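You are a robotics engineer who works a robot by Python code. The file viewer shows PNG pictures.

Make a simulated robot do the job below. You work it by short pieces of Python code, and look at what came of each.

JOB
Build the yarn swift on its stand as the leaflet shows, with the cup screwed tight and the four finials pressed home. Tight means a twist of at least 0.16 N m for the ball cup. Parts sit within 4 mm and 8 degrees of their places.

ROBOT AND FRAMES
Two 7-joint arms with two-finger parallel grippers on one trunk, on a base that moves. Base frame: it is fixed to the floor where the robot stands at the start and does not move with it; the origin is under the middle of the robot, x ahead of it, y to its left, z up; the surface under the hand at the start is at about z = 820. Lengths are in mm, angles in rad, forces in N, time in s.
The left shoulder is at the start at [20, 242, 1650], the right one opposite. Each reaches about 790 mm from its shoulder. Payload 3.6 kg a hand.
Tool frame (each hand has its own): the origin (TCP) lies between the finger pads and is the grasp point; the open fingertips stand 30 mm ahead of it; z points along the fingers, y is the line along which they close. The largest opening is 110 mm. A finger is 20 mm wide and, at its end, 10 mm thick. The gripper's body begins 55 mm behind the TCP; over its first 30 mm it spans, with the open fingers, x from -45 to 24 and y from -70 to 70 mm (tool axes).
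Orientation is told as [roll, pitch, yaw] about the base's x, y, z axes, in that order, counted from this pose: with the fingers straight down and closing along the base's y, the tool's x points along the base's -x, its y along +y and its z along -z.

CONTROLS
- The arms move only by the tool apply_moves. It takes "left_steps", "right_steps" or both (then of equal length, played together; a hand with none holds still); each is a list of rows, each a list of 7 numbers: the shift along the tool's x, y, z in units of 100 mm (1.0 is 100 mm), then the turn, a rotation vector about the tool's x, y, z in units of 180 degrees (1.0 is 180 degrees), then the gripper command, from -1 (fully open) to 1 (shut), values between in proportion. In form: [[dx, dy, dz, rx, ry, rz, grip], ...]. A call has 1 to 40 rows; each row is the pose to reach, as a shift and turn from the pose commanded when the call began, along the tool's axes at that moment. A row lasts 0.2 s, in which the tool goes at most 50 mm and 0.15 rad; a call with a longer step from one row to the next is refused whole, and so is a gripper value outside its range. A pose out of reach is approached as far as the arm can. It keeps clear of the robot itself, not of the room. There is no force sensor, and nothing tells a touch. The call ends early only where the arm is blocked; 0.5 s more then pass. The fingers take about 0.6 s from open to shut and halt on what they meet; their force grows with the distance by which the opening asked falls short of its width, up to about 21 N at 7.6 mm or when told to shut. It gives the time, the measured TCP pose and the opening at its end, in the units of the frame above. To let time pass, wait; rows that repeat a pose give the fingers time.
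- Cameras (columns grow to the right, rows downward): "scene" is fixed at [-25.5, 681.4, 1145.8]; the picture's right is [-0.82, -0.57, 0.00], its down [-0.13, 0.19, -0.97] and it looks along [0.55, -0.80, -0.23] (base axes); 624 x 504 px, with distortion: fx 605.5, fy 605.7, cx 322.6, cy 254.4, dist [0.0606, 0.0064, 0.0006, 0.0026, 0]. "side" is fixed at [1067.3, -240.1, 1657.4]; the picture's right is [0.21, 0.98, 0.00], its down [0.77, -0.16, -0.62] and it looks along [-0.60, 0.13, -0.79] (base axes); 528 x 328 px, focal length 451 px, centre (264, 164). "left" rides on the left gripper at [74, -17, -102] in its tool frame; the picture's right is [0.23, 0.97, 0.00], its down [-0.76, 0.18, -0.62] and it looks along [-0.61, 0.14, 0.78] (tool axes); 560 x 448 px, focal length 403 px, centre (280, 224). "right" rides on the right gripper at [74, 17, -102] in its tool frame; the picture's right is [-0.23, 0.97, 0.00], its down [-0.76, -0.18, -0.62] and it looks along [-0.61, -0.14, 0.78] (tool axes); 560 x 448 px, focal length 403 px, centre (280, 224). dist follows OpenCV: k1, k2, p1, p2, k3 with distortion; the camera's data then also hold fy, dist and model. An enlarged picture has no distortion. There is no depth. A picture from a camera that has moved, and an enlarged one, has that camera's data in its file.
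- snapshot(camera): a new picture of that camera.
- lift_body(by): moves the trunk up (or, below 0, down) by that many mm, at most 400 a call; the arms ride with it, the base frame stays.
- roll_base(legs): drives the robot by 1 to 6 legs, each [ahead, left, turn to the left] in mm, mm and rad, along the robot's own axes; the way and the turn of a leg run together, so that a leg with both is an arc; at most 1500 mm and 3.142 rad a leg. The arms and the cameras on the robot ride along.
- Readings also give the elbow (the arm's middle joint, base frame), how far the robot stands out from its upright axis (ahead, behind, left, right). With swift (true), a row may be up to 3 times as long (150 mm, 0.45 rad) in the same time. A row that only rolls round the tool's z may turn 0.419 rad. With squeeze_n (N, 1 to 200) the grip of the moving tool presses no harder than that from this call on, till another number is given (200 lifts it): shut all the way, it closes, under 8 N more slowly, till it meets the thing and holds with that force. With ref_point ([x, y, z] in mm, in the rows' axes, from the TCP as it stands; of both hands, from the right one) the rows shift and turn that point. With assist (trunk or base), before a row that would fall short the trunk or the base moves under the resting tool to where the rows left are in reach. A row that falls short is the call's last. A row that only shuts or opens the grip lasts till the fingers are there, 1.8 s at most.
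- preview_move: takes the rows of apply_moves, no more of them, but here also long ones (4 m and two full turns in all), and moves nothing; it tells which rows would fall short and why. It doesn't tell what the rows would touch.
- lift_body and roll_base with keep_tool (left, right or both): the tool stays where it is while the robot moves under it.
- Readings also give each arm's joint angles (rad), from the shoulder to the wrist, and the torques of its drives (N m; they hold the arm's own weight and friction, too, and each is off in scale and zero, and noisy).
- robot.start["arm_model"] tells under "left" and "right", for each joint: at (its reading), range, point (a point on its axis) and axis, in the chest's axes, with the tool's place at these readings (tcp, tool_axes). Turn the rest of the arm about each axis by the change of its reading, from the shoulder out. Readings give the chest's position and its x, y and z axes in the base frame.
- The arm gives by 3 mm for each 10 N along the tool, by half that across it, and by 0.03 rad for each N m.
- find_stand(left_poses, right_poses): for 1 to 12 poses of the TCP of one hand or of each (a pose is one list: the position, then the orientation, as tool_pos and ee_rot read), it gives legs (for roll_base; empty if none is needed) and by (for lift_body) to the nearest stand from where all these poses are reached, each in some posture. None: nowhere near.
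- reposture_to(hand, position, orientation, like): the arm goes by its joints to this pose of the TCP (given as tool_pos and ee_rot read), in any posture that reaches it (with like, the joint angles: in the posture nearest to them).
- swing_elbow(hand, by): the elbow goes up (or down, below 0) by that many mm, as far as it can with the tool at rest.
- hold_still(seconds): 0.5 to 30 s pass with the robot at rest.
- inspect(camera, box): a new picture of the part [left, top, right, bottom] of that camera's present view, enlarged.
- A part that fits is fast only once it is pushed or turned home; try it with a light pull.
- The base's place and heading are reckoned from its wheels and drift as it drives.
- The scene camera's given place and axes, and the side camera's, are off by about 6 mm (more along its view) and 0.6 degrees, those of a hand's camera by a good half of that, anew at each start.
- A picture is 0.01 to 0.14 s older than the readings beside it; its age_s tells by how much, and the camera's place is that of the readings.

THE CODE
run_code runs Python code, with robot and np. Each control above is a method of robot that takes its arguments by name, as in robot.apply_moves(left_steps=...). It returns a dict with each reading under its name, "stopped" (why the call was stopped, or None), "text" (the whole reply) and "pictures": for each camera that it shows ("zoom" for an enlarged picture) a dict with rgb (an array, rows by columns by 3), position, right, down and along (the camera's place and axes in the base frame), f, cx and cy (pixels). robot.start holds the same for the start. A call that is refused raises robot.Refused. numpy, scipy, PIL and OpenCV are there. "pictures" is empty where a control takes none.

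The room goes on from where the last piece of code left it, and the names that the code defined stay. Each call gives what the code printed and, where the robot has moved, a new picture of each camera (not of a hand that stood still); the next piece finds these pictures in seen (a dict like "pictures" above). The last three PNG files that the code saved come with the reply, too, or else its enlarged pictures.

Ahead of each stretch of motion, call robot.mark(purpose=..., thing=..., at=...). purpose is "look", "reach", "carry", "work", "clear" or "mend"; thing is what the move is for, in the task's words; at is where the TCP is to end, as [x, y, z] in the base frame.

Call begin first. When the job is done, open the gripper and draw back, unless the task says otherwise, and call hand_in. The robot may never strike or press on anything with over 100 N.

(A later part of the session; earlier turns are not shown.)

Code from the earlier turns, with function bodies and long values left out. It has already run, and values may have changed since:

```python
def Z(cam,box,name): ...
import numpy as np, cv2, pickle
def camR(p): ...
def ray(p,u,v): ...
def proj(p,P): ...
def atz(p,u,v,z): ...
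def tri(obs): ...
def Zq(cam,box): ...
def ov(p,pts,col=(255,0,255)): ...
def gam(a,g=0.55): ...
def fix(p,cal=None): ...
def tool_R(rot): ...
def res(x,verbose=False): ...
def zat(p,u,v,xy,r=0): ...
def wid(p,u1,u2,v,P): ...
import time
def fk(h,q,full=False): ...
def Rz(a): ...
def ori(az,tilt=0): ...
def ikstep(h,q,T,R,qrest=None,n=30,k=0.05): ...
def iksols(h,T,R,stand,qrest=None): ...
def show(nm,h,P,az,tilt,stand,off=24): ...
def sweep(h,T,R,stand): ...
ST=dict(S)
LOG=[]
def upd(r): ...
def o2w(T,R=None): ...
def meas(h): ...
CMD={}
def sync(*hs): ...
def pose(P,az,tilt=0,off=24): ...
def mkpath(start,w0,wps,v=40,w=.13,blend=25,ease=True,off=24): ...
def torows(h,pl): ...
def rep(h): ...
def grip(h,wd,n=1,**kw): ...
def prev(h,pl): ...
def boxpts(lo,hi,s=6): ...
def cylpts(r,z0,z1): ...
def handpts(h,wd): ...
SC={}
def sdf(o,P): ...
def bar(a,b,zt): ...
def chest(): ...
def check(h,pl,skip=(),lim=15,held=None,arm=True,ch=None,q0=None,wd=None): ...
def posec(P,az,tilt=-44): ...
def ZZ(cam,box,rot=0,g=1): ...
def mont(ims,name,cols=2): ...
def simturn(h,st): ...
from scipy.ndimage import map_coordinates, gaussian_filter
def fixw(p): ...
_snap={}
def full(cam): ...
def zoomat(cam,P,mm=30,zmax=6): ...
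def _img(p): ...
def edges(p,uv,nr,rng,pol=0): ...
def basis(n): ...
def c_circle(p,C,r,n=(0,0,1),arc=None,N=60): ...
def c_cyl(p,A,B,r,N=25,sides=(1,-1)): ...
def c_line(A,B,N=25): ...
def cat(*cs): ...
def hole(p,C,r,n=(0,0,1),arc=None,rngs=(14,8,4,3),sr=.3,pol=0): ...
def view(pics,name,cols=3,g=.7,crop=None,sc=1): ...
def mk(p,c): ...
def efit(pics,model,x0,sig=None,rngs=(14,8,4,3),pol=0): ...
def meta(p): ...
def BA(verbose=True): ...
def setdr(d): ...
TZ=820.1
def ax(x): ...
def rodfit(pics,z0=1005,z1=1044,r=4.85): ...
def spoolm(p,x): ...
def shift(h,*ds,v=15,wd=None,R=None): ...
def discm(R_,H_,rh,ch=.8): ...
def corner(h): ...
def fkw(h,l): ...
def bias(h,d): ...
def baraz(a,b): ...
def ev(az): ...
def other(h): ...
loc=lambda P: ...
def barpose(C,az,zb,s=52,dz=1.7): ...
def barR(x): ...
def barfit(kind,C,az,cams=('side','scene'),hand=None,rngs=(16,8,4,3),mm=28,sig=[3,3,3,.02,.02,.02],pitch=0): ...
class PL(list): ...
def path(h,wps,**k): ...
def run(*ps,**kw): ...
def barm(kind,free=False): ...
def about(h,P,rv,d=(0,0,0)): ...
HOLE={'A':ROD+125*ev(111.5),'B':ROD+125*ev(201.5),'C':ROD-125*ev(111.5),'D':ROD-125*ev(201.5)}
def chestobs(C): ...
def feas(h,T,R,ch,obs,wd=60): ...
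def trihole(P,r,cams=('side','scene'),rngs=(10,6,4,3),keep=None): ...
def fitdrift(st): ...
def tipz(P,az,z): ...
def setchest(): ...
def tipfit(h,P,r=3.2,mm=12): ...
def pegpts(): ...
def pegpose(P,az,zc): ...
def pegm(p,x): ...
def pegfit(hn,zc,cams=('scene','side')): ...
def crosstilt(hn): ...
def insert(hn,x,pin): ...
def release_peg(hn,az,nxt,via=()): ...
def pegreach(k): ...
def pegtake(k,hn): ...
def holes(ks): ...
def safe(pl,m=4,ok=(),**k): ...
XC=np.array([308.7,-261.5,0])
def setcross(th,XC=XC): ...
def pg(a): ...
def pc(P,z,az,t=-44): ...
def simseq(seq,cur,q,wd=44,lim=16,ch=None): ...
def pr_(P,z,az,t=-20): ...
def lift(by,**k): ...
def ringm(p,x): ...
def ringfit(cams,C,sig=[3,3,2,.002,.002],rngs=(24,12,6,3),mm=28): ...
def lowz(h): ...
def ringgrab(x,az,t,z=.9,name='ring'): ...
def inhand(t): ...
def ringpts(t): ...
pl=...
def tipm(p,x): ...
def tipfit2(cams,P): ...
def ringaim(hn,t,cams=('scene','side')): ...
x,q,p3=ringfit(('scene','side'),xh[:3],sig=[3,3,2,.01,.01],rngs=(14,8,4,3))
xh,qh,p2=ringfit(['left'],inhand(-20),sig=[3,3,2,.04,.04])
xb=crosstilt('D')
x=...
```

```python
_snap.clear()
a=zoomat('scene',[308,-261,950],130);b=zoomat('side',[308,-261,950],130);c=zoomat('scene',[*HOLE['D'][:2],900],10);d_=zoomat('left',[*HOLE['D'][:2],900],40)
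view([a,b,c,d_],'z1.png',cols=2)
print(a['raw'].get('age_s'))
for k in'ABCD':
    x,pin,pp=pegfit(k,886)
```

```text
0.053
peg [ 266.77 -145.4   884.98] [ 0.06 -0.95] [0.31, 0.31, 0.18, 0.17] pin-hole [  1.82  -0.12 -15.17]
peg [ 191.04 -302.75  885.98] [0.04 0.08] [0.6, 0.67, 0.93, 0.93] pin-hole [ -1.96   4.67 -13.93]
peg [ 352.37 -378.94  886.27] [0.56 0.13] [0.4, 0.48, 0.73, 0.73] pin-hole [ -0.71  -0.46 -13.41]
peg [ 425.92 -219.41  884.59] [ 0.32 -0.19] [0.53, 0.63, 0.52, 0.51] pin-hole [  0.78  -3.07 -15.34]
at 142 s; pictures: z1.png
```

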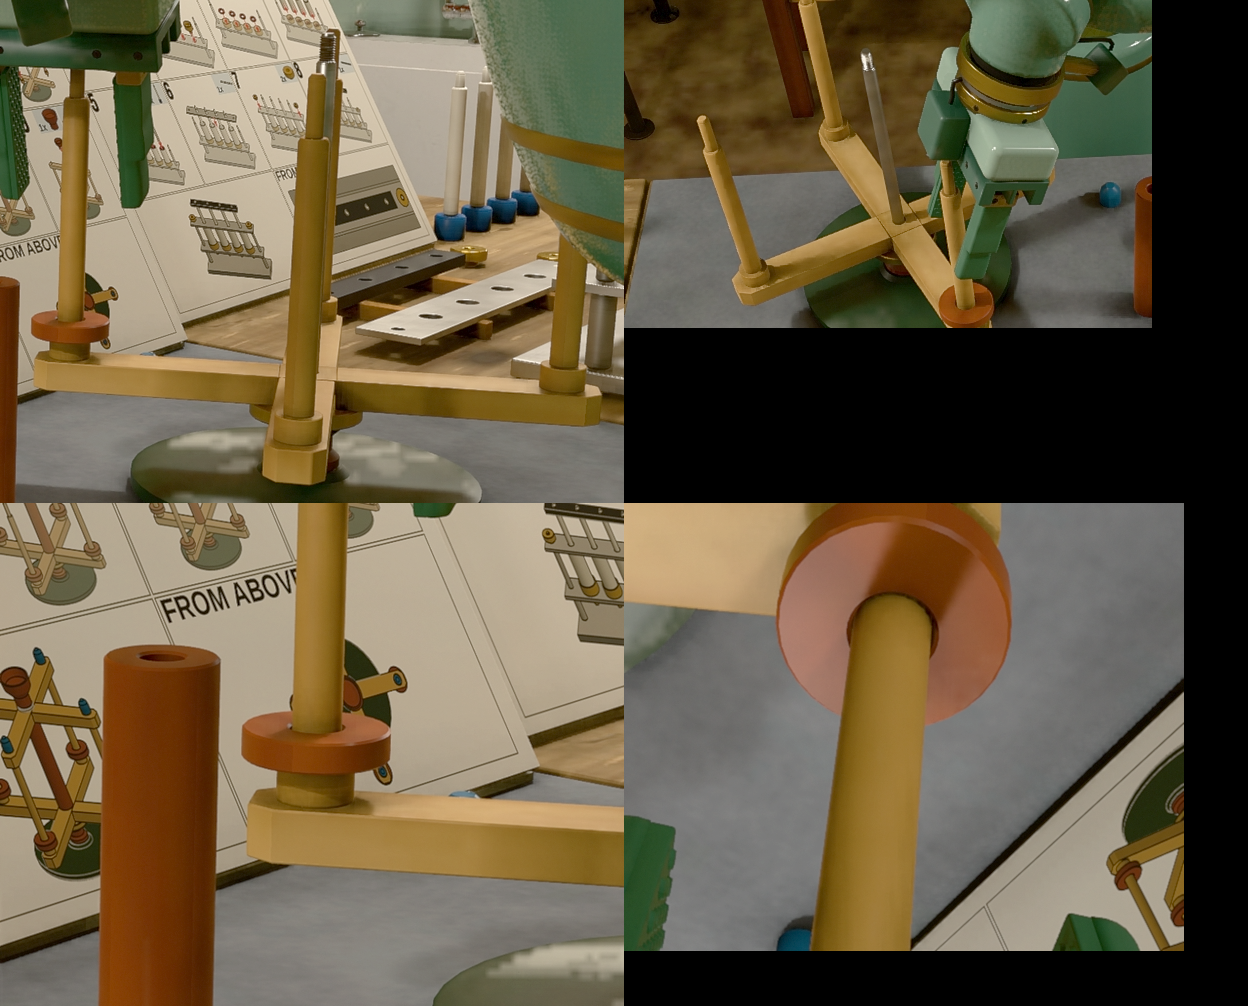

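```python
def crossfit(th0,XC0=None,rngs=(30,16,8,4,3),cams=('scene','side')):
    XC0=XC if XC0 is None else XC0
    pp=[]
    for i in range(4):
        for c in cams:
            p=zoomat(c,[*(XC0+125*ev(th0+90*i))[:2],950],50)
            if p is not None: p['i']=i;pp.append(p)
    def m(p,x):
        P=np.r_[x[:2],0]+125*ev(np.degrees(x[2])+90*p['i']);return c_cyl(p,[*P[:2],915],[*P[:2],1000],6.93,30)
    x,q=efit(pp,m,[*XC0[:2],np.radians(th0)],[.5,.5,.05],rngs);print('cross',x[:2],np.degrees(x[2]),q)
    return x,pp
for i in range(2):
    _snap.clear();x,pp=crossfit(18.8);time.sleep(.6)
TH=np.degrees(x[2]);XC[:2]=x[:2]
def sethole():
    for i,k in enumerate('DABC'): HOLE[k]=np.r_[pg(TH+90*i)[:2],886]
    setcross(TH,XC)
sethole();view(pp,'z1.png',cols=4,sc=.6)
```

```text
cross [ 308.79 -261.05] 18.173301104450715 [0.82, 0.33, 0.85, 0.27, 0.15, 0.62, 0.63, 1.0]
cross [ 308.81 -261.06] 18.193613143368996 [0.82, 0.25, 0.78, 0.22, 0.18, 0.6, 0.53, 1.0]
at 142 s; pictures: z1.png
```

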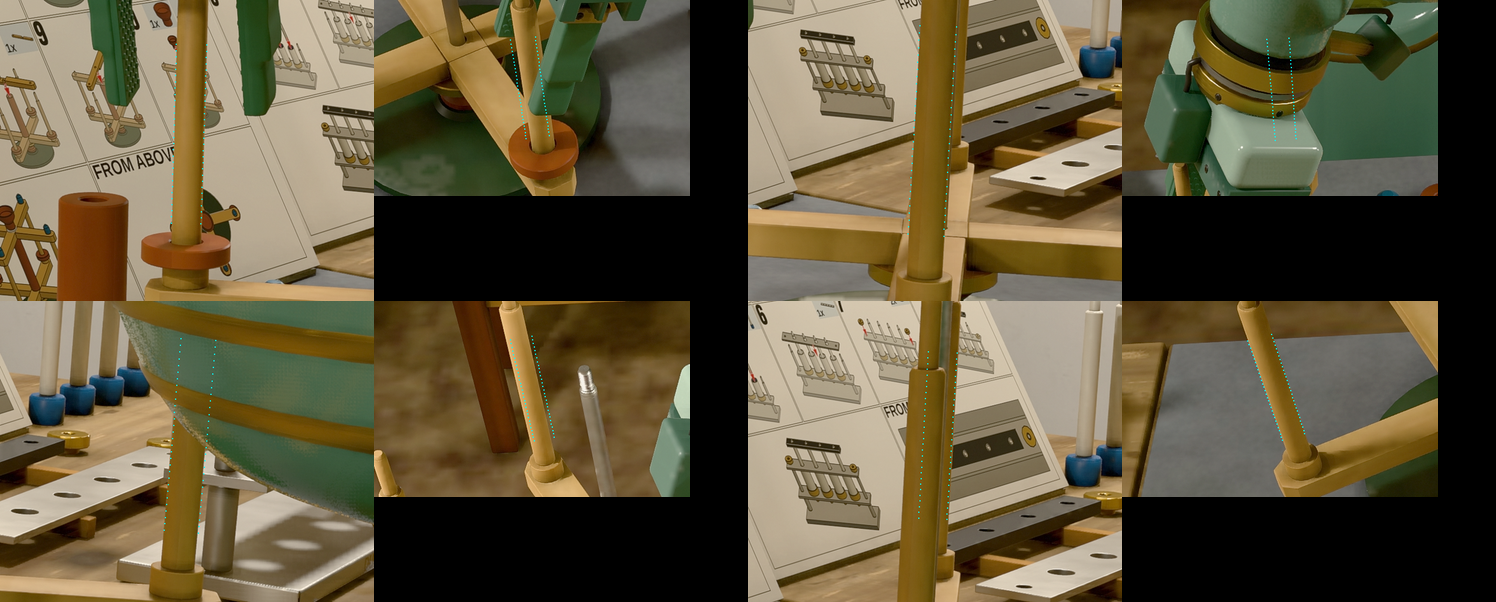

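```python
print([(l['clock'],l['left_grip_width']) for l in LOG[-4:]])
R3=np.array([589.5,58.6,829.2])
T,R=CMD['left']
pl=path('left',[(T+22*ev(100)+[0,0,45],R,56),(*pr_([450,-140],1040,105,-12),60),(*pr_(R3+[-25,-25,0],920,120,0),60),(*pr_(R3,852,120,0),60)],blend=16)
safe(pl,lim=20)
robot.mark(purpose='reach',thing='ring',at=pr_(R3,821.3,120,0)[0].round().tolist())
run(pl)
x,q,pp=ringfit(['left'],[*R3[:2],TZ]);view(pp,'z1.png')
xc,pp=crossfit(TH)
```

```text
[(135.0, 39.6), (136.7, 39.6), (138.2, 39.6), (138.8, 54.8)]
left 12 rows; body-pg0 12@0; fing-pg0 19@0
  qmin [ 0.05  0.68 -0.67  1.35  1.21 -1.93  0.22] qmax [ 0.41  1.1  -0.41  2.13  1.53 -1.38  0.95]
left t=144.6 T [589.74  58.51 881.4 ] err [ 0.24 -0.09 -0.6 ] rot [-0.38 -0.02 -0.31] w 59.5 
  q [ 0.1   0.98 -0.45  1.35  1.4  -1.35  0.22] el [ 410.  243. 1207.] chest [   9.  -47. 1390.] tq [ 5.54 11.87  6.14  2.92 -0.07  0.06 -0.14]
ring ['left'] [589.15  58.36 822.31] [-0.  0.] [0.73]
cross [ 309.   -261.02] 18.613162216672162 [0.63, 0.13, 0.47, 0.98, 0.65, 0.03, 0.85, 1.0]
at 145 s; pictures: scene, left, side, z1.png
```

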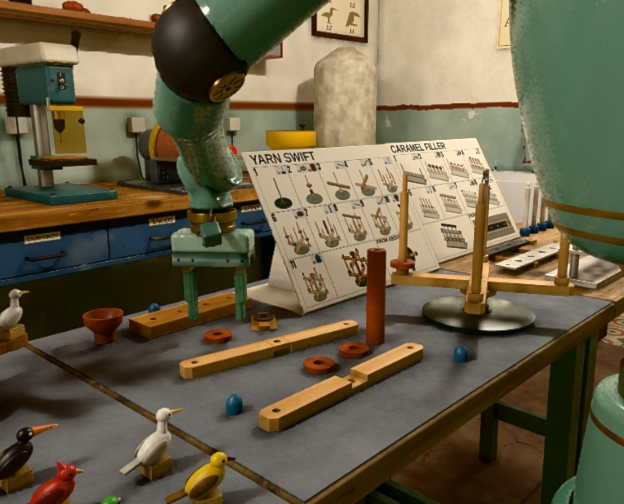

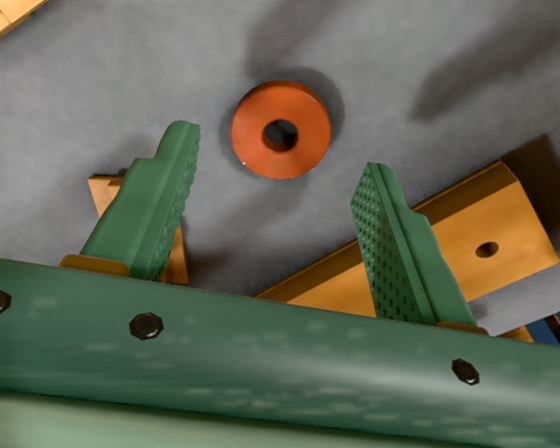

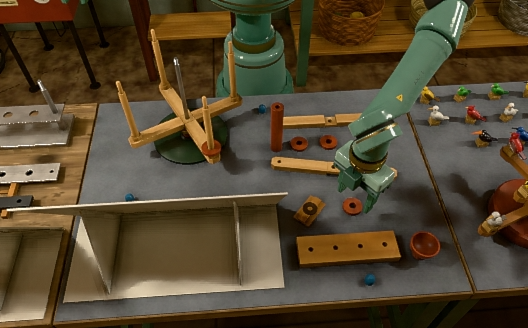

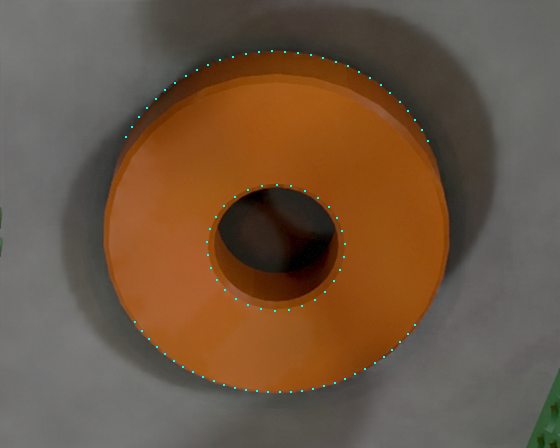

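```python
def ringgrab(x,az,t,z=1.3):
    g=pr_(x,TZ+z,az,t);m=meas('left')[0];d=g[0]-(m+CMD['left'][0])/2;print('d',d)
    run(path('left',[(CMD['left'][0]+d,g[1],54)],v=15),quiet=True)
    hh=(lowz('left')-TZ);print('tips over the table',hh)
    if hh>3: run(shift('left',[0,0,1.5-hh],v=5),quiet=True)
    grip('left',0);assert 37<ST['left_grip_width']<43
def pegat(k):
    xt,qt,p1=tipfit2(('scene','side') if k!='B' else ('side',),HOLE[k]);return xt
TH=np.degrees(xc[2]);sethole()
for k in 'ACD': HOLE[k][:2]=pegat(k)[:2]
ringgrab(x,120,0);del SC['ring3']
robot.mark(purpose='carry',thing='ring',at=pr_(HOLE['A'],975,85,0)[0].round().tolist())
pl=path('left',[pr_(R3,870,120,0),pr_([490,-30],1030,105,0),pr_([370,-125],1085,90,0),pr_(HOLE['A']+[8,0,0],1084,85,0),pr_(HOLE['A'],1066,85,0)],blend=16)
run(safe(pl,held=ringpts(0),lim=20,ok=('table',)))
d,x=ringaim('A',0)
```

```text
tip ('scene', 'side') [ 270.07 -142.38 1054.56] [0.79, 1.0]
tip ('scene', 'side') [ 347.47 -379.68 1054.27] [0.77, 1.0]
tip ('scene', 'side') [ 426.29 -219.44 1054.15] [0.9, 1.0]
d [ -0.47  -0.2  -30.3 ]
tips over the table 1.7606151025652252
left t=147.2 T [589.82  59.31 851.8 ] err [0.8  0.91 0.1 ] rot [-0.23  0.06 -0.14] w 39.3 
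  q [ 0.13  0.9  -0.47  1.23  1.35 -1.29  0.14] el [ 405.  229. 1190.] chest [   9.  -47. 1390.] tq [ 5.8  11.23  5.87  2.92  0.03  0.   -0.18]
left 15 rows; held-table 6@0; fing-table 9@0; fing-pg1 12@14; held-pg1 16@14
  qmin [ 0.06  0.63 -1.2   1.31  1.37 -2.45  0.21] qmax [ 0.85  1.19 -0.44  2.4   2.04 -1.33  1.66]
left t=150.7 T [ 267.62 -139.91 1097.3 ] err [-2.45  2.47  1.3 ] rot [-0.01 -0.11 -0.14] w 39.3 
  q [ 0.81  0.63 -1.21  2.4   1.97 -2.45  1.67] el [ 451.   69. 1207.] chest [   8.  -48. 1390.] tq [ 7.95  1.55  5.84  3.15 -0.06  0.09 -0.19]
tip ('scene', 'side') [ 270.15 -142.38 1054.83] [0.66, 0.82]
ring ['left'] [ 267.45 -140.85 1066.5 ] [ 0.05 -0.79] [0.74]
ring ('scene', 'side') [ 267.96 -140.64 1064.93] [-0.22  0.34] [0.49, 0.42]
d [  2.19  -1.74 -10.1 ] err [-2.45  2.47  1.3 ]
at 151 s; pictures: scene, left, side, z1.png
```

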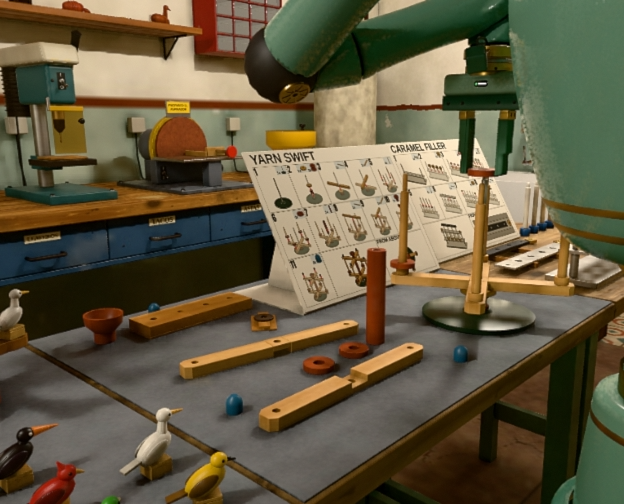

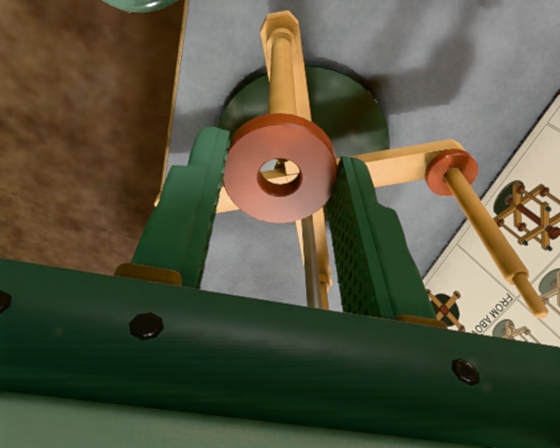

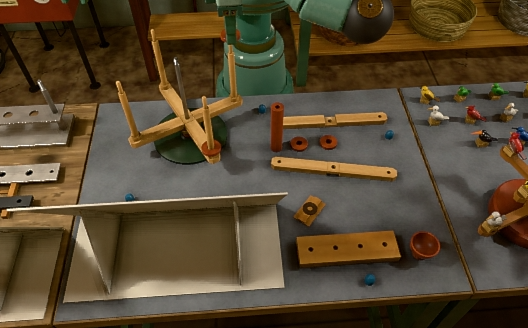

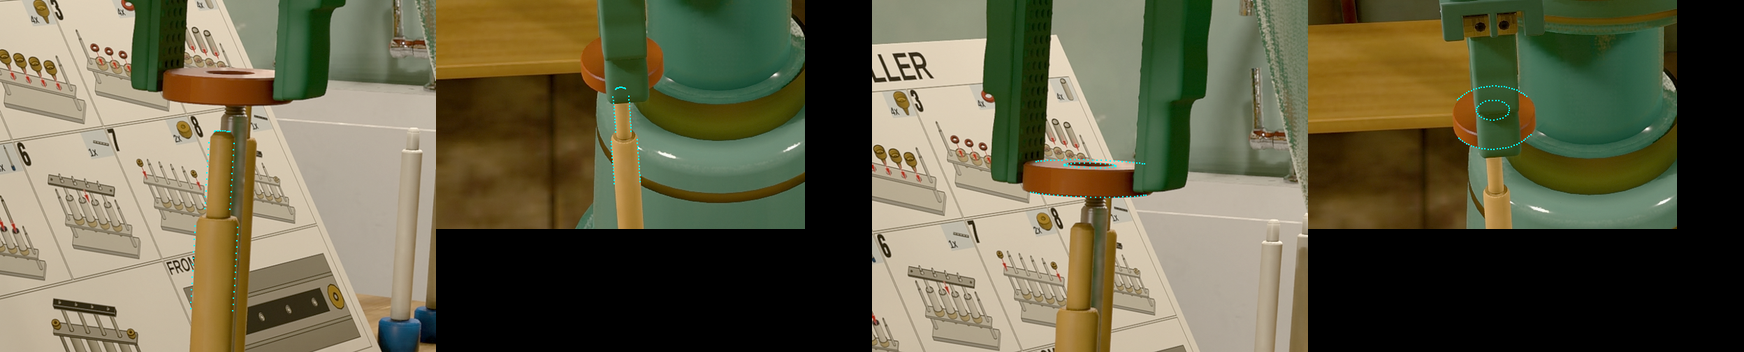

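```python
def ringdown(hn,t,d,x,cams=('scene','side')):
    err=meas('left')[0]-CMD['left'][0];c=d[:2]+.35*err[:2];tip=x[:3]+d
    run(shift('left',[*c,-5],[*c,1031-x[2]],v=14),quiet=True)
    xh,qh,p2=ringfit(['left'],inhand(t),sig=[3,3,2,.04,.04])
    x,q,p3=ringfit(cams,xh[:3]-[0,0,1],sig=[3,3,2 if len(cams)>1 else .3,.01,.01],rngs=(14,8,4,3))
    # the tip, seen through the ring by the hand camera
    p=p2[0];xt,qt=efit([p],lambda p,y:cat(c_cyl(p,[*y[:2],y[2]-12],[*y[:2],y[2]-3],4.05,12),c_circle(p,y[:3]-[0,0,.3],2.9,arc=(110,250),N=14)),[*xh[:2],xh[2]+tip[2]-x[2]],[3,3,.2],(30,16,8,4,3))
    c=tip[:2]-x[:2];print('fixed',c,'hand',xt[:2]-xh[:2],qt);view(p2+p3,'z1.png',cols=4,sc=.7)
    if np.abs(c-(xt[:2]-xh[:2])).max()>1.3 or np.abs(c).max()>3: return False
    c=.8*(c+xt[:2]-xh[:2])/2
    run(shift('left',[*c,-3],[*c,-12],[*c,(970.5 if t else 973.5)-x[2]],v=14),quiet=True)
    xh,qh,p2=ringfit(['left'],inhand(t),sig=[3,3,2,.04,.04])
    if qh[0]<.4 or np.abs(np.degrees(xh[3:])).max()>4: view(p2,'z2.png');return False
    robot.mark(purpose='clear',thing='ring',at=[*HOLE[hn][:2].round().tolist(),1110])
    grip('left',54,quiet=True);return True
print(ringdown('A',0,d,x))
```

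```text
ring ['left'] [ 268.68 -140.06 1032.12] [-0.3   0.19] [0.76]
ring ('scene', 'side') [ 270.09 -141.64 1030.41] [-0.37  0.64] [0.77, 0.46]
fixed [ 0.06 -0.74] hand [-0.7   0.25] [0.68]
ring ['left'] [ 268.25 -142.3   974.9 ] [-0.38  0.22] [0.67]
True
at 154 s; pictures: scene, left, side, z1.png
```

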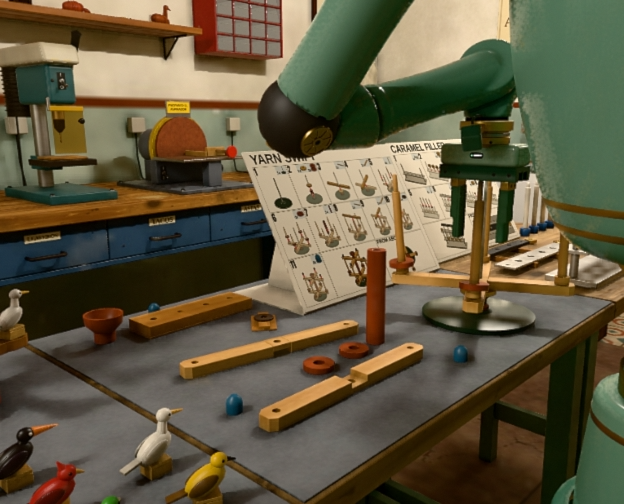

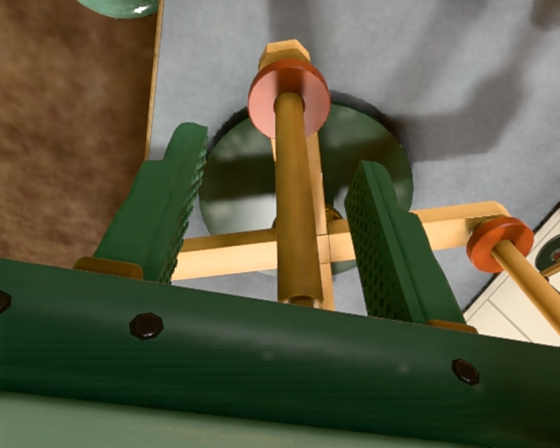

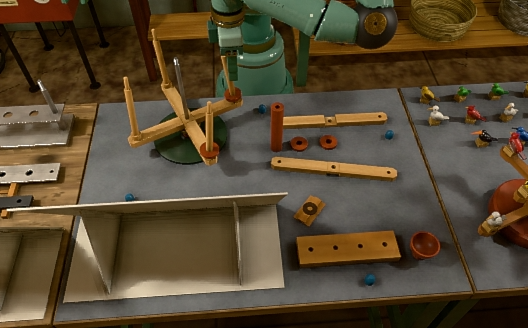

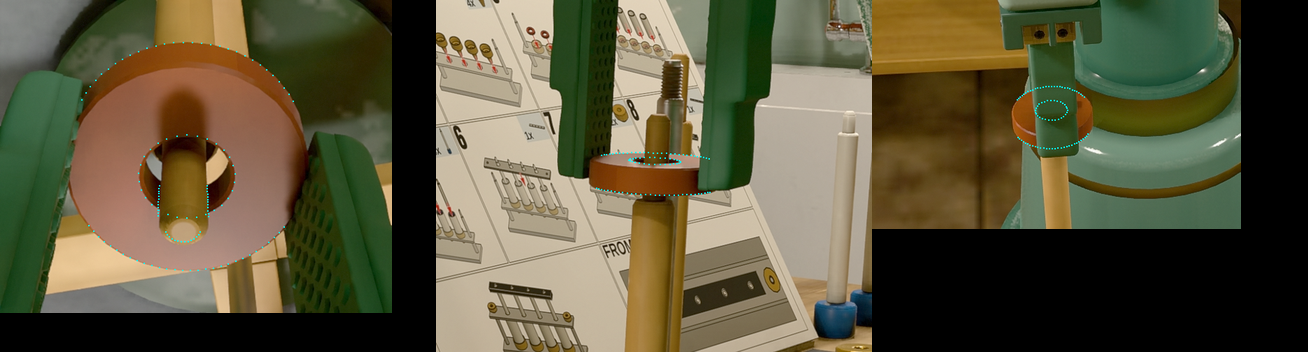

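```python
_snap.clear()
a=zoomat('scene',[308,-261,950],130);b=zoomat('side',[308,-261,950],130);view([a,b],'z1.png',cols=2)
time.sleep(1);_snap.clear()
a=zoomat('scene',[308,-261,950],130);b=zoomat('side',[308,-261,950],130);view([a,b],'z2.png',cols=2)
```

```text
at 158 s; pictures: z1.png, z2.png
```

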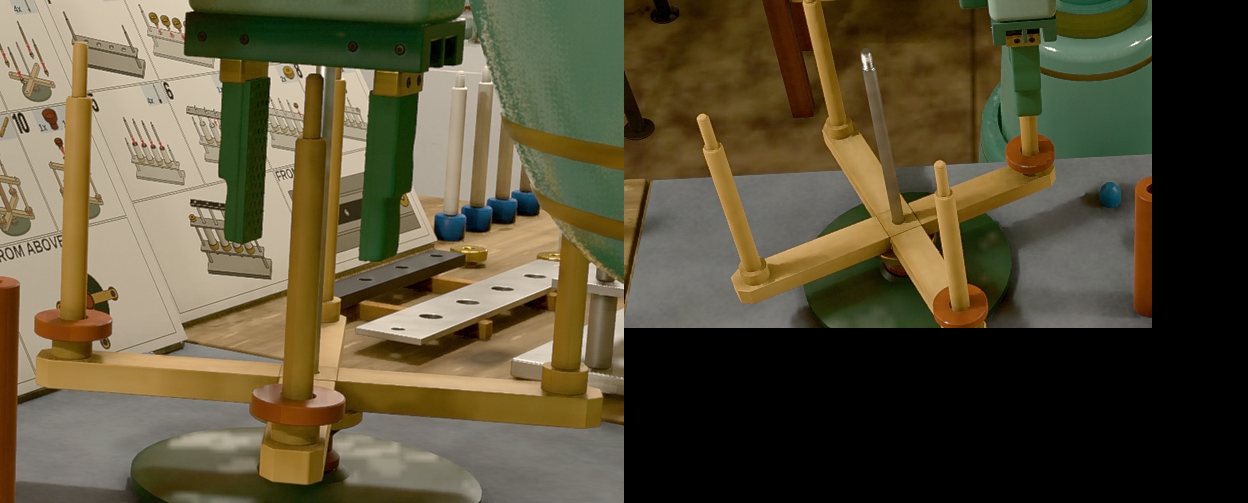

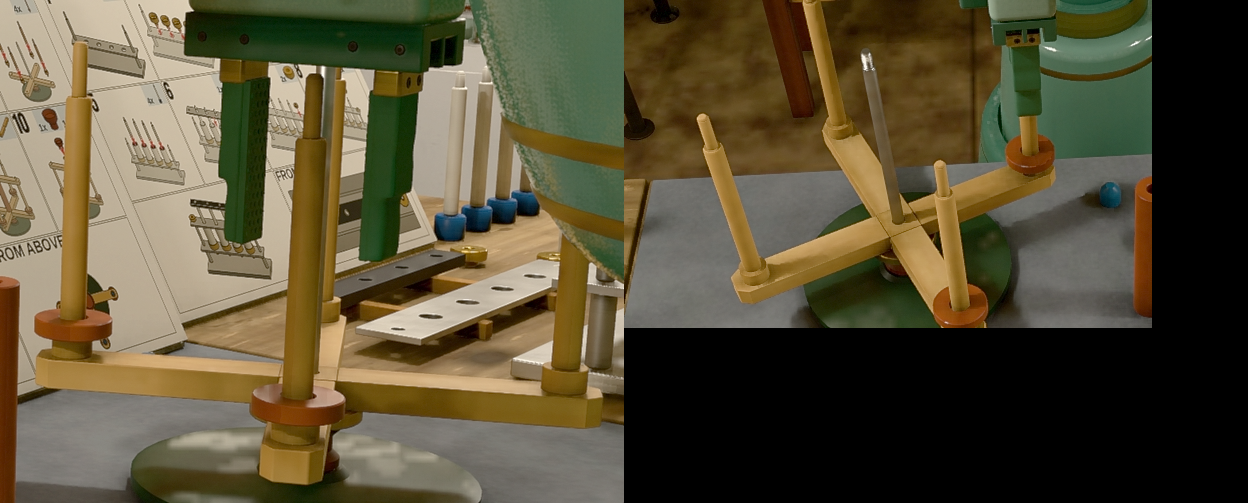

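```python
R2=np.array([403.2,62.8,829.2]);R1=np.array([392.6,-8,829.2])
T,R=CMD['left']
pl=path('left',[(T+[3,6,50],R,56),(T+[40,20,95],R,58),(*pr_([400,-30],1030,87,0),58),(*pr_(R2+[0,-5,0],930,87,0),58),(*pr_(R2,852,87,0),58)],blend=14)
safe(pl,lim=20)
robot.mark(purpose='reach',thing='ring',at=pr_(R2,821.3,87,0)[0].round().tolist())
run(pl)
x,q,pp=ringfit(['left'],[*R2[:2],TZ],sig=[3,3,.7,.002,.002]);view(pp,'z1.png')
xc,pp=crossfit(17.5);TH=np.degrees(xc[2]);sethole()
for k in 'ACD': HOLE[k][:2]=pegat(k)[:2]
HOLE['B'][:2]=2*XC[:2]-HOLE['D'][:2]
crosstilt('D');crosstilt('A')
```

```text
left 13 rows; fing-pg1 -0@2; body-pg1 13@0
  qmin [-0.4   0.61 -1.1   1.98  1.02 -2.44  0.23] qmax [ 0.69  1.25 -0.37  2.43  1.93 -1.31  1.49]
Traceback (most recent call last):
  File "code88", line 5, in <module>
    safe(pl,lim=20)
    ~~~~^^^^^^^^^^^
  File "code67", line 6, in safe
    assert not bad,bad
           ^^^^^^^
AssertionError: {('fing', 'pg1'): (np.float64(-0.43643422150390965), 2)}
at 158 s; pictures: none, as the robot has not moved
```

```python
pl=path('left',[(T+32*ev(85)+[0,0,55],R,56),(T+48*ev(85)+[30,0,85],R,58),(*pr_([390,0],1020,87,0),58),(*pr_(R2+[0,-3,0],930,87,0),58),(*pr_(R2,852,87,0),58)],blend=14)
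safe(pl,lim=20)
robot.mark(purpose='reach',thing='ring',at=pr_(R2,821.3,87,0)[0].round().tolist())
run(pl)
x,q,pp=ringfit(['left'],[*R2[:2],TZ],sig=[3,3,.7,.002,.002]);view(pp,'z1.png')
xc,pp=crossfit(17.5);TH=np.degrees(xc[2]);sethole()
for k in 'ACD': HOLE[k][:2]=pegat(k)[:2]
HOLE['B'][:2]=2*XC[:2]-HOLE['D'][:2]
crosstilt('D');crosstilt('A')
```

```text
left 12 rows; body-pg1 12@0; fing-pg1 18@0
  qmin [-0.32  0.63 -1.1   1.98  1.02 -2.42  0.27] qmax [ 0.6   1.33 -0.49  2.49  1.87 -1.25  1.49]
left t=161.0 T [402.86  65.19 881.5 ] err [-0.34  2.39 -0.5 ] rot [-0.24 -0.27 -0.08] w 57.4 
  q [-0.19  1.16 -0.73  1.98  0.99 -1.17  0.33] el [ 399.  296. 1245.] chest [   9.  -48. 1389.] tq [ 1.86  9.38  4.73  3.85 -0.05 -0.1  -0.13]
ring ['left'] [402.95  61.99 820.84] [-0.01  0.01] [0.79]
cross [ 308.32 -261.41] 17.4984992957031 [0.48, 0.85, 0.62, 0.98, 0.63, 0.78, 0.73, 0.0]
tip ('scene', 'side') [ 271.11 -142.16 1054.46] [0.92, 1.0]
tip ('scene', 'side') [ 345.51 -379.82 1054.27] [0.85, 0.98]
tip ('scene', 'side') [ 427.08 -223.67 1054.37] [0.76, 0.98]
bar [ 308.21 -261.48  870.51] [17.64  0.07 -0.57] [0.25, 0.48, 0.25, 0.22, 0.36, 0.21]
bar [ 307.82 -260.59  870.07] [107.17   0.08  -0.01] [0.3, 0.51, 0.28, 0.49, 0.48, 0.49]
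at 161 s; pictures: scene, left, side, z1.png
```

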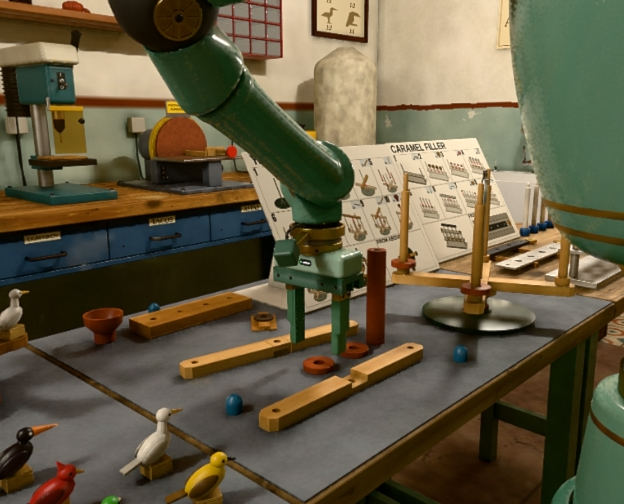

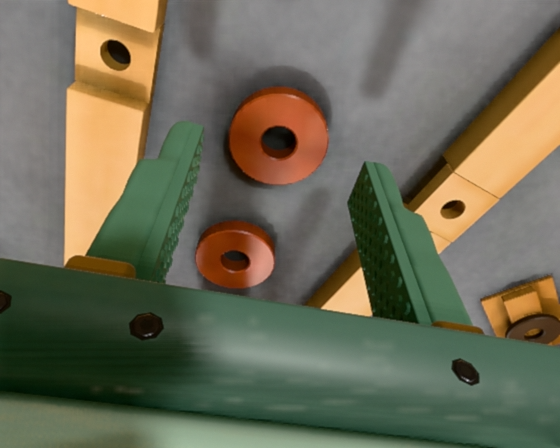

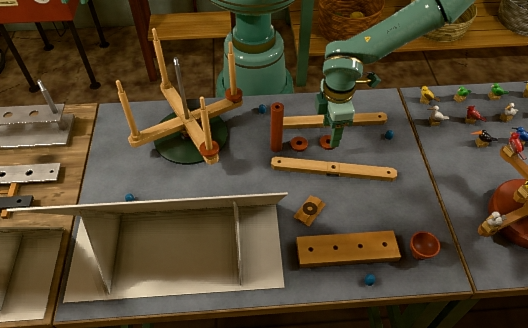

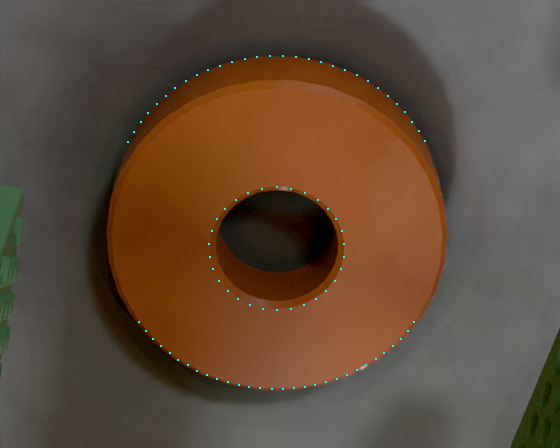

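```python
ringgrab(x,87,0);del SC['ring2']
robot.mark(purpose='carry',thing='ring',at=pr_(HOLE['C'],975,95,0)[0].round().tolist())
pl=path('left',[pr_(R2,900,87,0),pr_([415,-10],1010,87,0),pr_([390,-170],1092,90,0),pr_(HOLE['C']+[3,12,0],1086,95,0),pr_(HOLE['C'],1066,95,0)],blend=16)
run(safe(pl,held=ringpts(0),lim=20,ok=('table',)))
d,x=ringaim('C',0)
```

```text
d [ -0.08  -2.01 -30.35]
tips over the table 1.9603751051652125
left t=163.2 T [402.62  62.59 852.5 ] err [-0.5   1.8   0.85] rot [-0.24 -0.16  0.03] w 39.5 
  q [-0.18  1.06 -0.72  1.87  0.96 -1.15  0.26] el [ 384.  288. 1218.] chest [   9.  -48. 1390.] tq [ 2.5   8.62  4.55  3.64 -0.02 -0.01 -0.19]
left 17 rows; held-table 6@0; fing-table 9@0; fing-pg3 12@16; held-pg3 16@16
  qmin [-0.21  0.06 -1.03  1.3   0.99 -2.43  0.3 ] qmax [ 1.02  1.3  -0.6   2.33  2.05 -1.19  1.36]
left t=167.2 T [ 342.77 -376.92 1097.8 ] err [-2.74  2.9   1.8 ] rot [-0.45 -0.15  0.05] w 39.5 
  q [ 1.02  0.09 -1.02  1.33  1.71 -2.31  1.17] el [ 388.  -96. 1229.] chest [   9.  -48. 1389.] tq [14.41 -1.57  6.1   4.1  -0.07  0.08 -0.15]
tip ('scene', 'side') [ 345.54 -379.82 1054.52] [0.74, 0.74]
ring ['left'] [ 342.86 -378.09 1066.41] [0.4  0.79] [0.84]
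ring ('scene', 'side') [ 341.93 -377.22 1065.4 ] [ 0.48 -1.03] [0.72, 0.39]
d [  3.6   -2.6  -10.88] err [-2.74  2.9   1.8 ]
at 167 s; pictures: scene, left, side, z1.png
```

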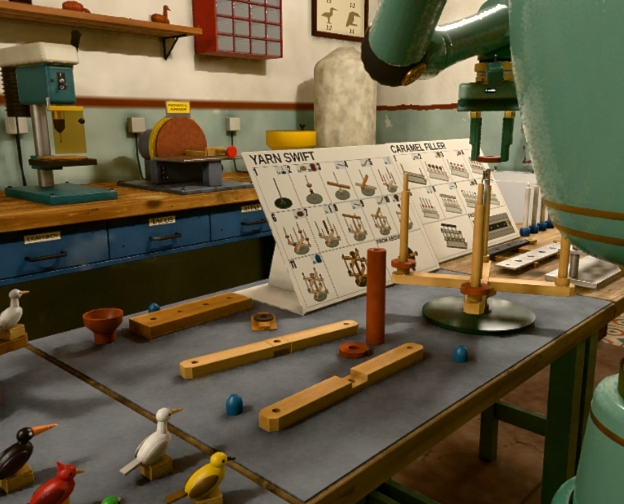

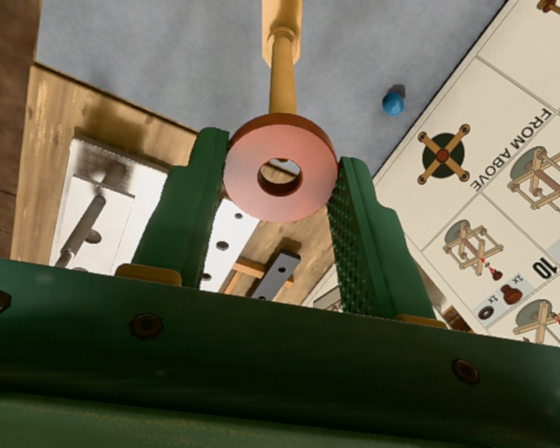

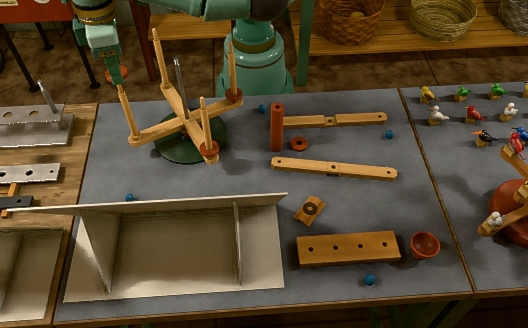

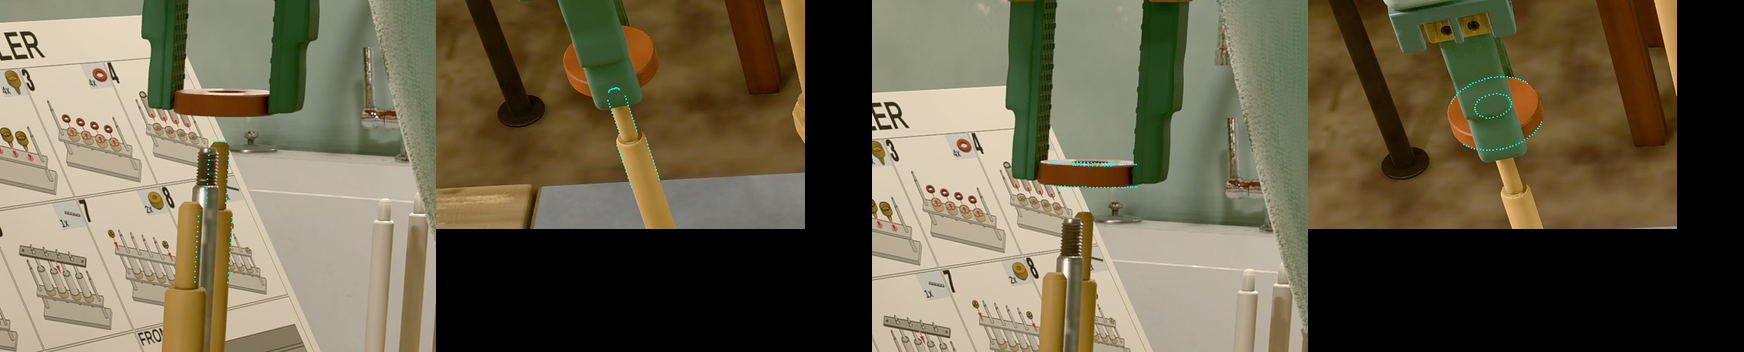

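```python
bias('left',[-1.3,1.8,.8])
ok=ringdown('C',0,d,x);print(ok)
```

```text
ring ['left'] [ 346.61 -381.41 1032.99] [0.33 0.43] [0.88]
ring ('scene', 'side') [ 345.48 -379.79 1031.43] [ 0.11 -0.42] [0.37, 0.41]
fixed [ 0.06 -0.03] hand [-1.85  0.77] [0.87]
False
at 168 s; pictures: scene, left, side, z1.png
```

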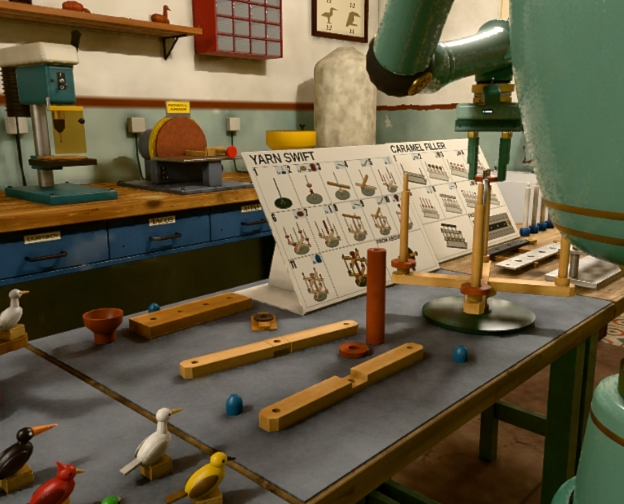

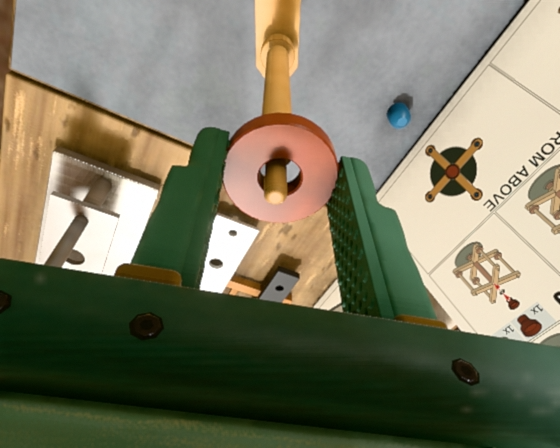

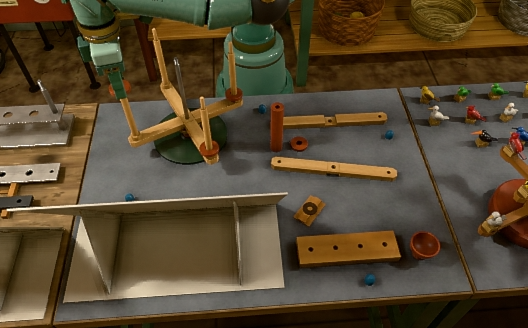

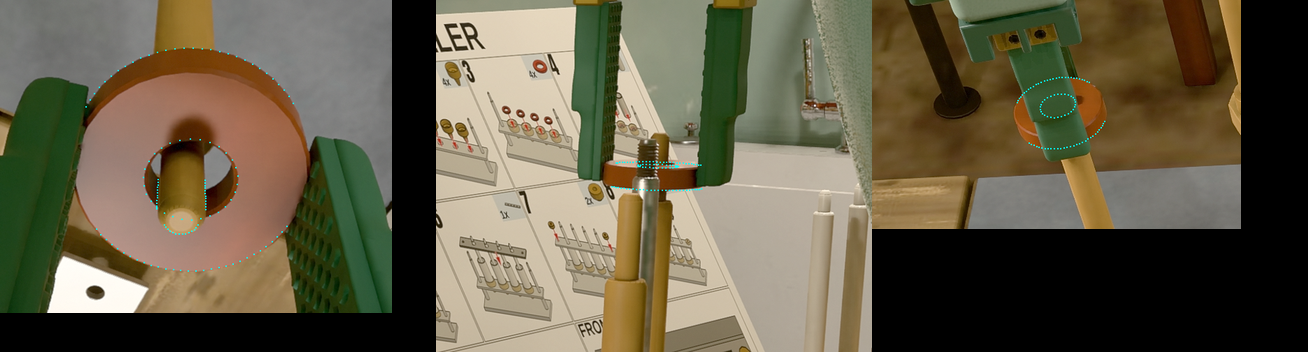

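```python
def ringlast(hn,t,c,z):
    run(shift('left',[*c,-2],[*c,-12],[*c,(970.5 if t else 973.5)-z],v=12),quiet=True)
    xh,qh,p2=ringfit(['left'],inhand(t),sig=[3,3,2,.04,.04]);view(p2,'z2.png')
    if qh[0]<.4 or np.abs(np.degrees(xh[3:])).max()>4: return False
    robot.mark(purpose='clear',thing='ring',at=[*HOLE[hn][:2].round().tolist(),1110])
    grip('left',54,quiet=True);return True
print(ringlast('C',0,[-1.6,.6],1031.6))
```

```text
ring ['left'] [ 346.18 -380.29  974.5 ] [-0.61 -0.04] [0.73]
True
at 171 s; pictures: scene, left, side, z2.png
```

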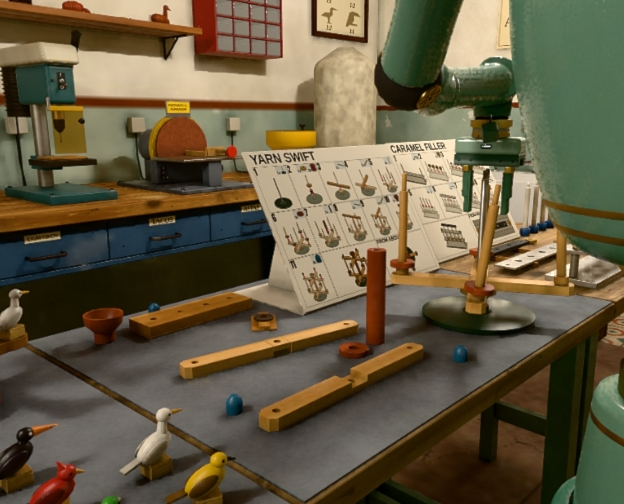

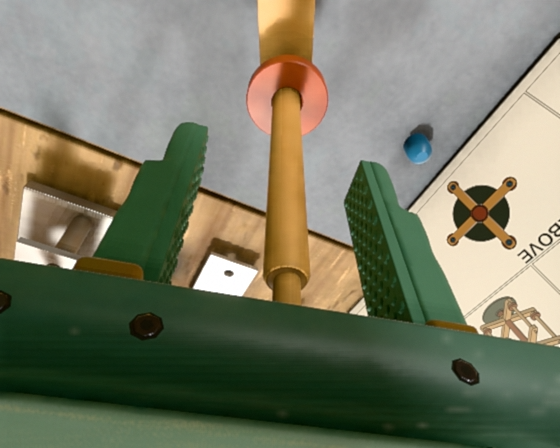

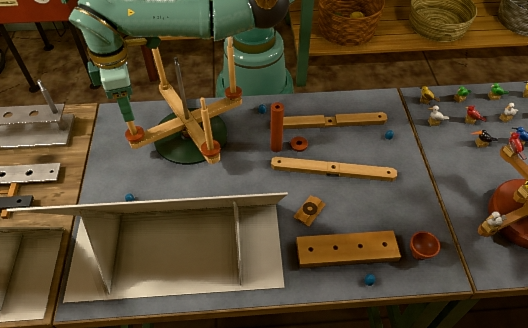

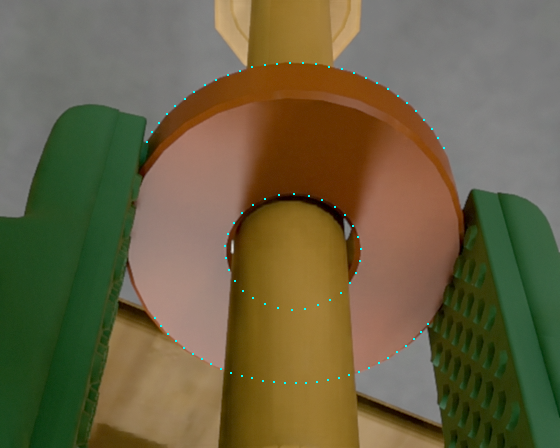

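```python
_snap.clear();view([zoomat('scene',[308,-261,950],130),zoomat('side',[308,-261,950],130)],'z2.png',cols=2)
xc,pp=crossfit(TH);TH=np.degrees(xc[2]);sethole()
T,R=CMD['left']
pl=path('left',[(T+22*ev(95)+[0,0,55],R,56),(T+40*ev(90)+[0,0,115],R,58),(*pr_([380,-170],1090,90,-8),58),(*pr_(R1+[3,15,0],1000,87),58),(*pr_(R1+[0,3,0],930,87),58),(*pr_(R1,852,87),58)],blend=14)
safe(pl,lim=20)
```

```text
cross [ 309.92 -260.56] 18.047898025043757 [0.47, 0.27, 0.18, 0.2, 0.13, 0.33, 0.68, 0.23]
left 18 rows; body-pg3 12@0; fing-pg3 19@0
  qmin [-0.75  0.07 -1.03  1.22  1.01 -2.43 -0.14] qmax [ 1.01  1.11  0.15  2.45  1.93 -1.07  1.37]
at 181 s; pictures: z2.png
```

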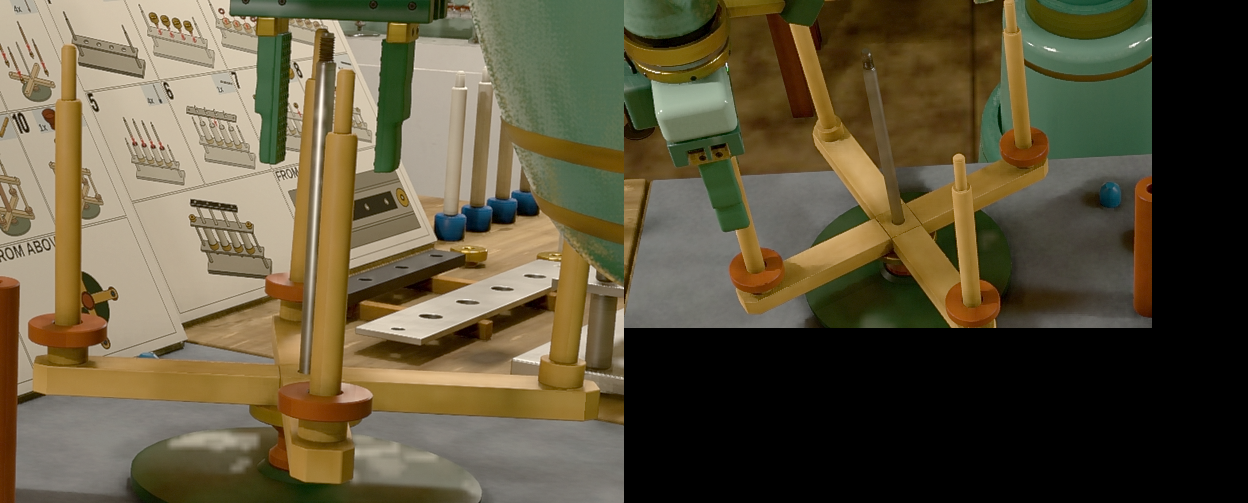

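```python
ims=[]
for i in range(4):
    _snap.clear();r=robot.snapshot(camera='scene');p=zoomat('scene',[308,-261,950],130);ims.append(p);print(r['text'][:60],r.get('clock'));time.sleep(.3)
view(ims,'z1.png',cols=4,sc=.75)
print([float(np.abs(gaussian_filter(ims[i]['rgb'].astype(float)-ims[i+1]['rgb'],(2,2,0))).max()) for i in range(3)])
```

```text
taken None
taken None
taken None
taken None
[121.72529808081704, 125.9762468141471, 1.3353350125135275]
at 189 s; pictures: z1.png
```

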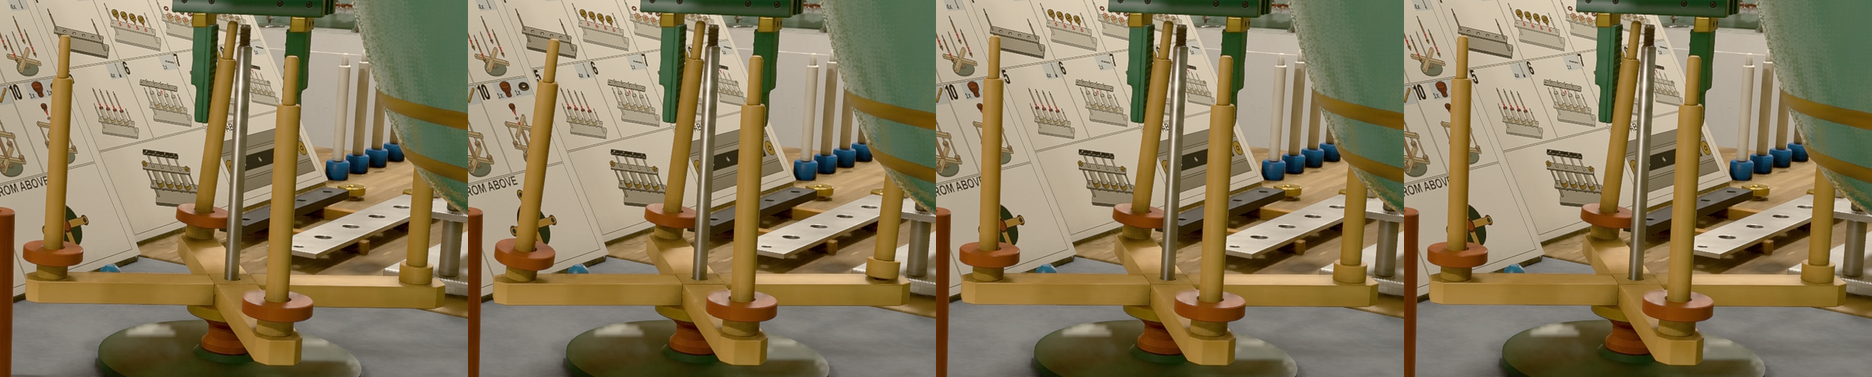

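```python
_snap.clear()
a=zoomat('side',[308,-261,950],130);b=zoomat('left',[*HOLE['C'][:2],960],200);c=zoomat('scene',[308,-261,950],130)
time.sleep(.5);_snap.clear()
a2=zoomat('side',[308,-261,950],130);b2=zoomat('left',[*HOLE['C'][:2],960],200);c2=zoomat('scene',[308,-261,950],130)
view([a,b,c,a2,b2,c2],'z1.png',cols=3,sc=.9)
```

```text
at 189 s; pictures: z1.png
```

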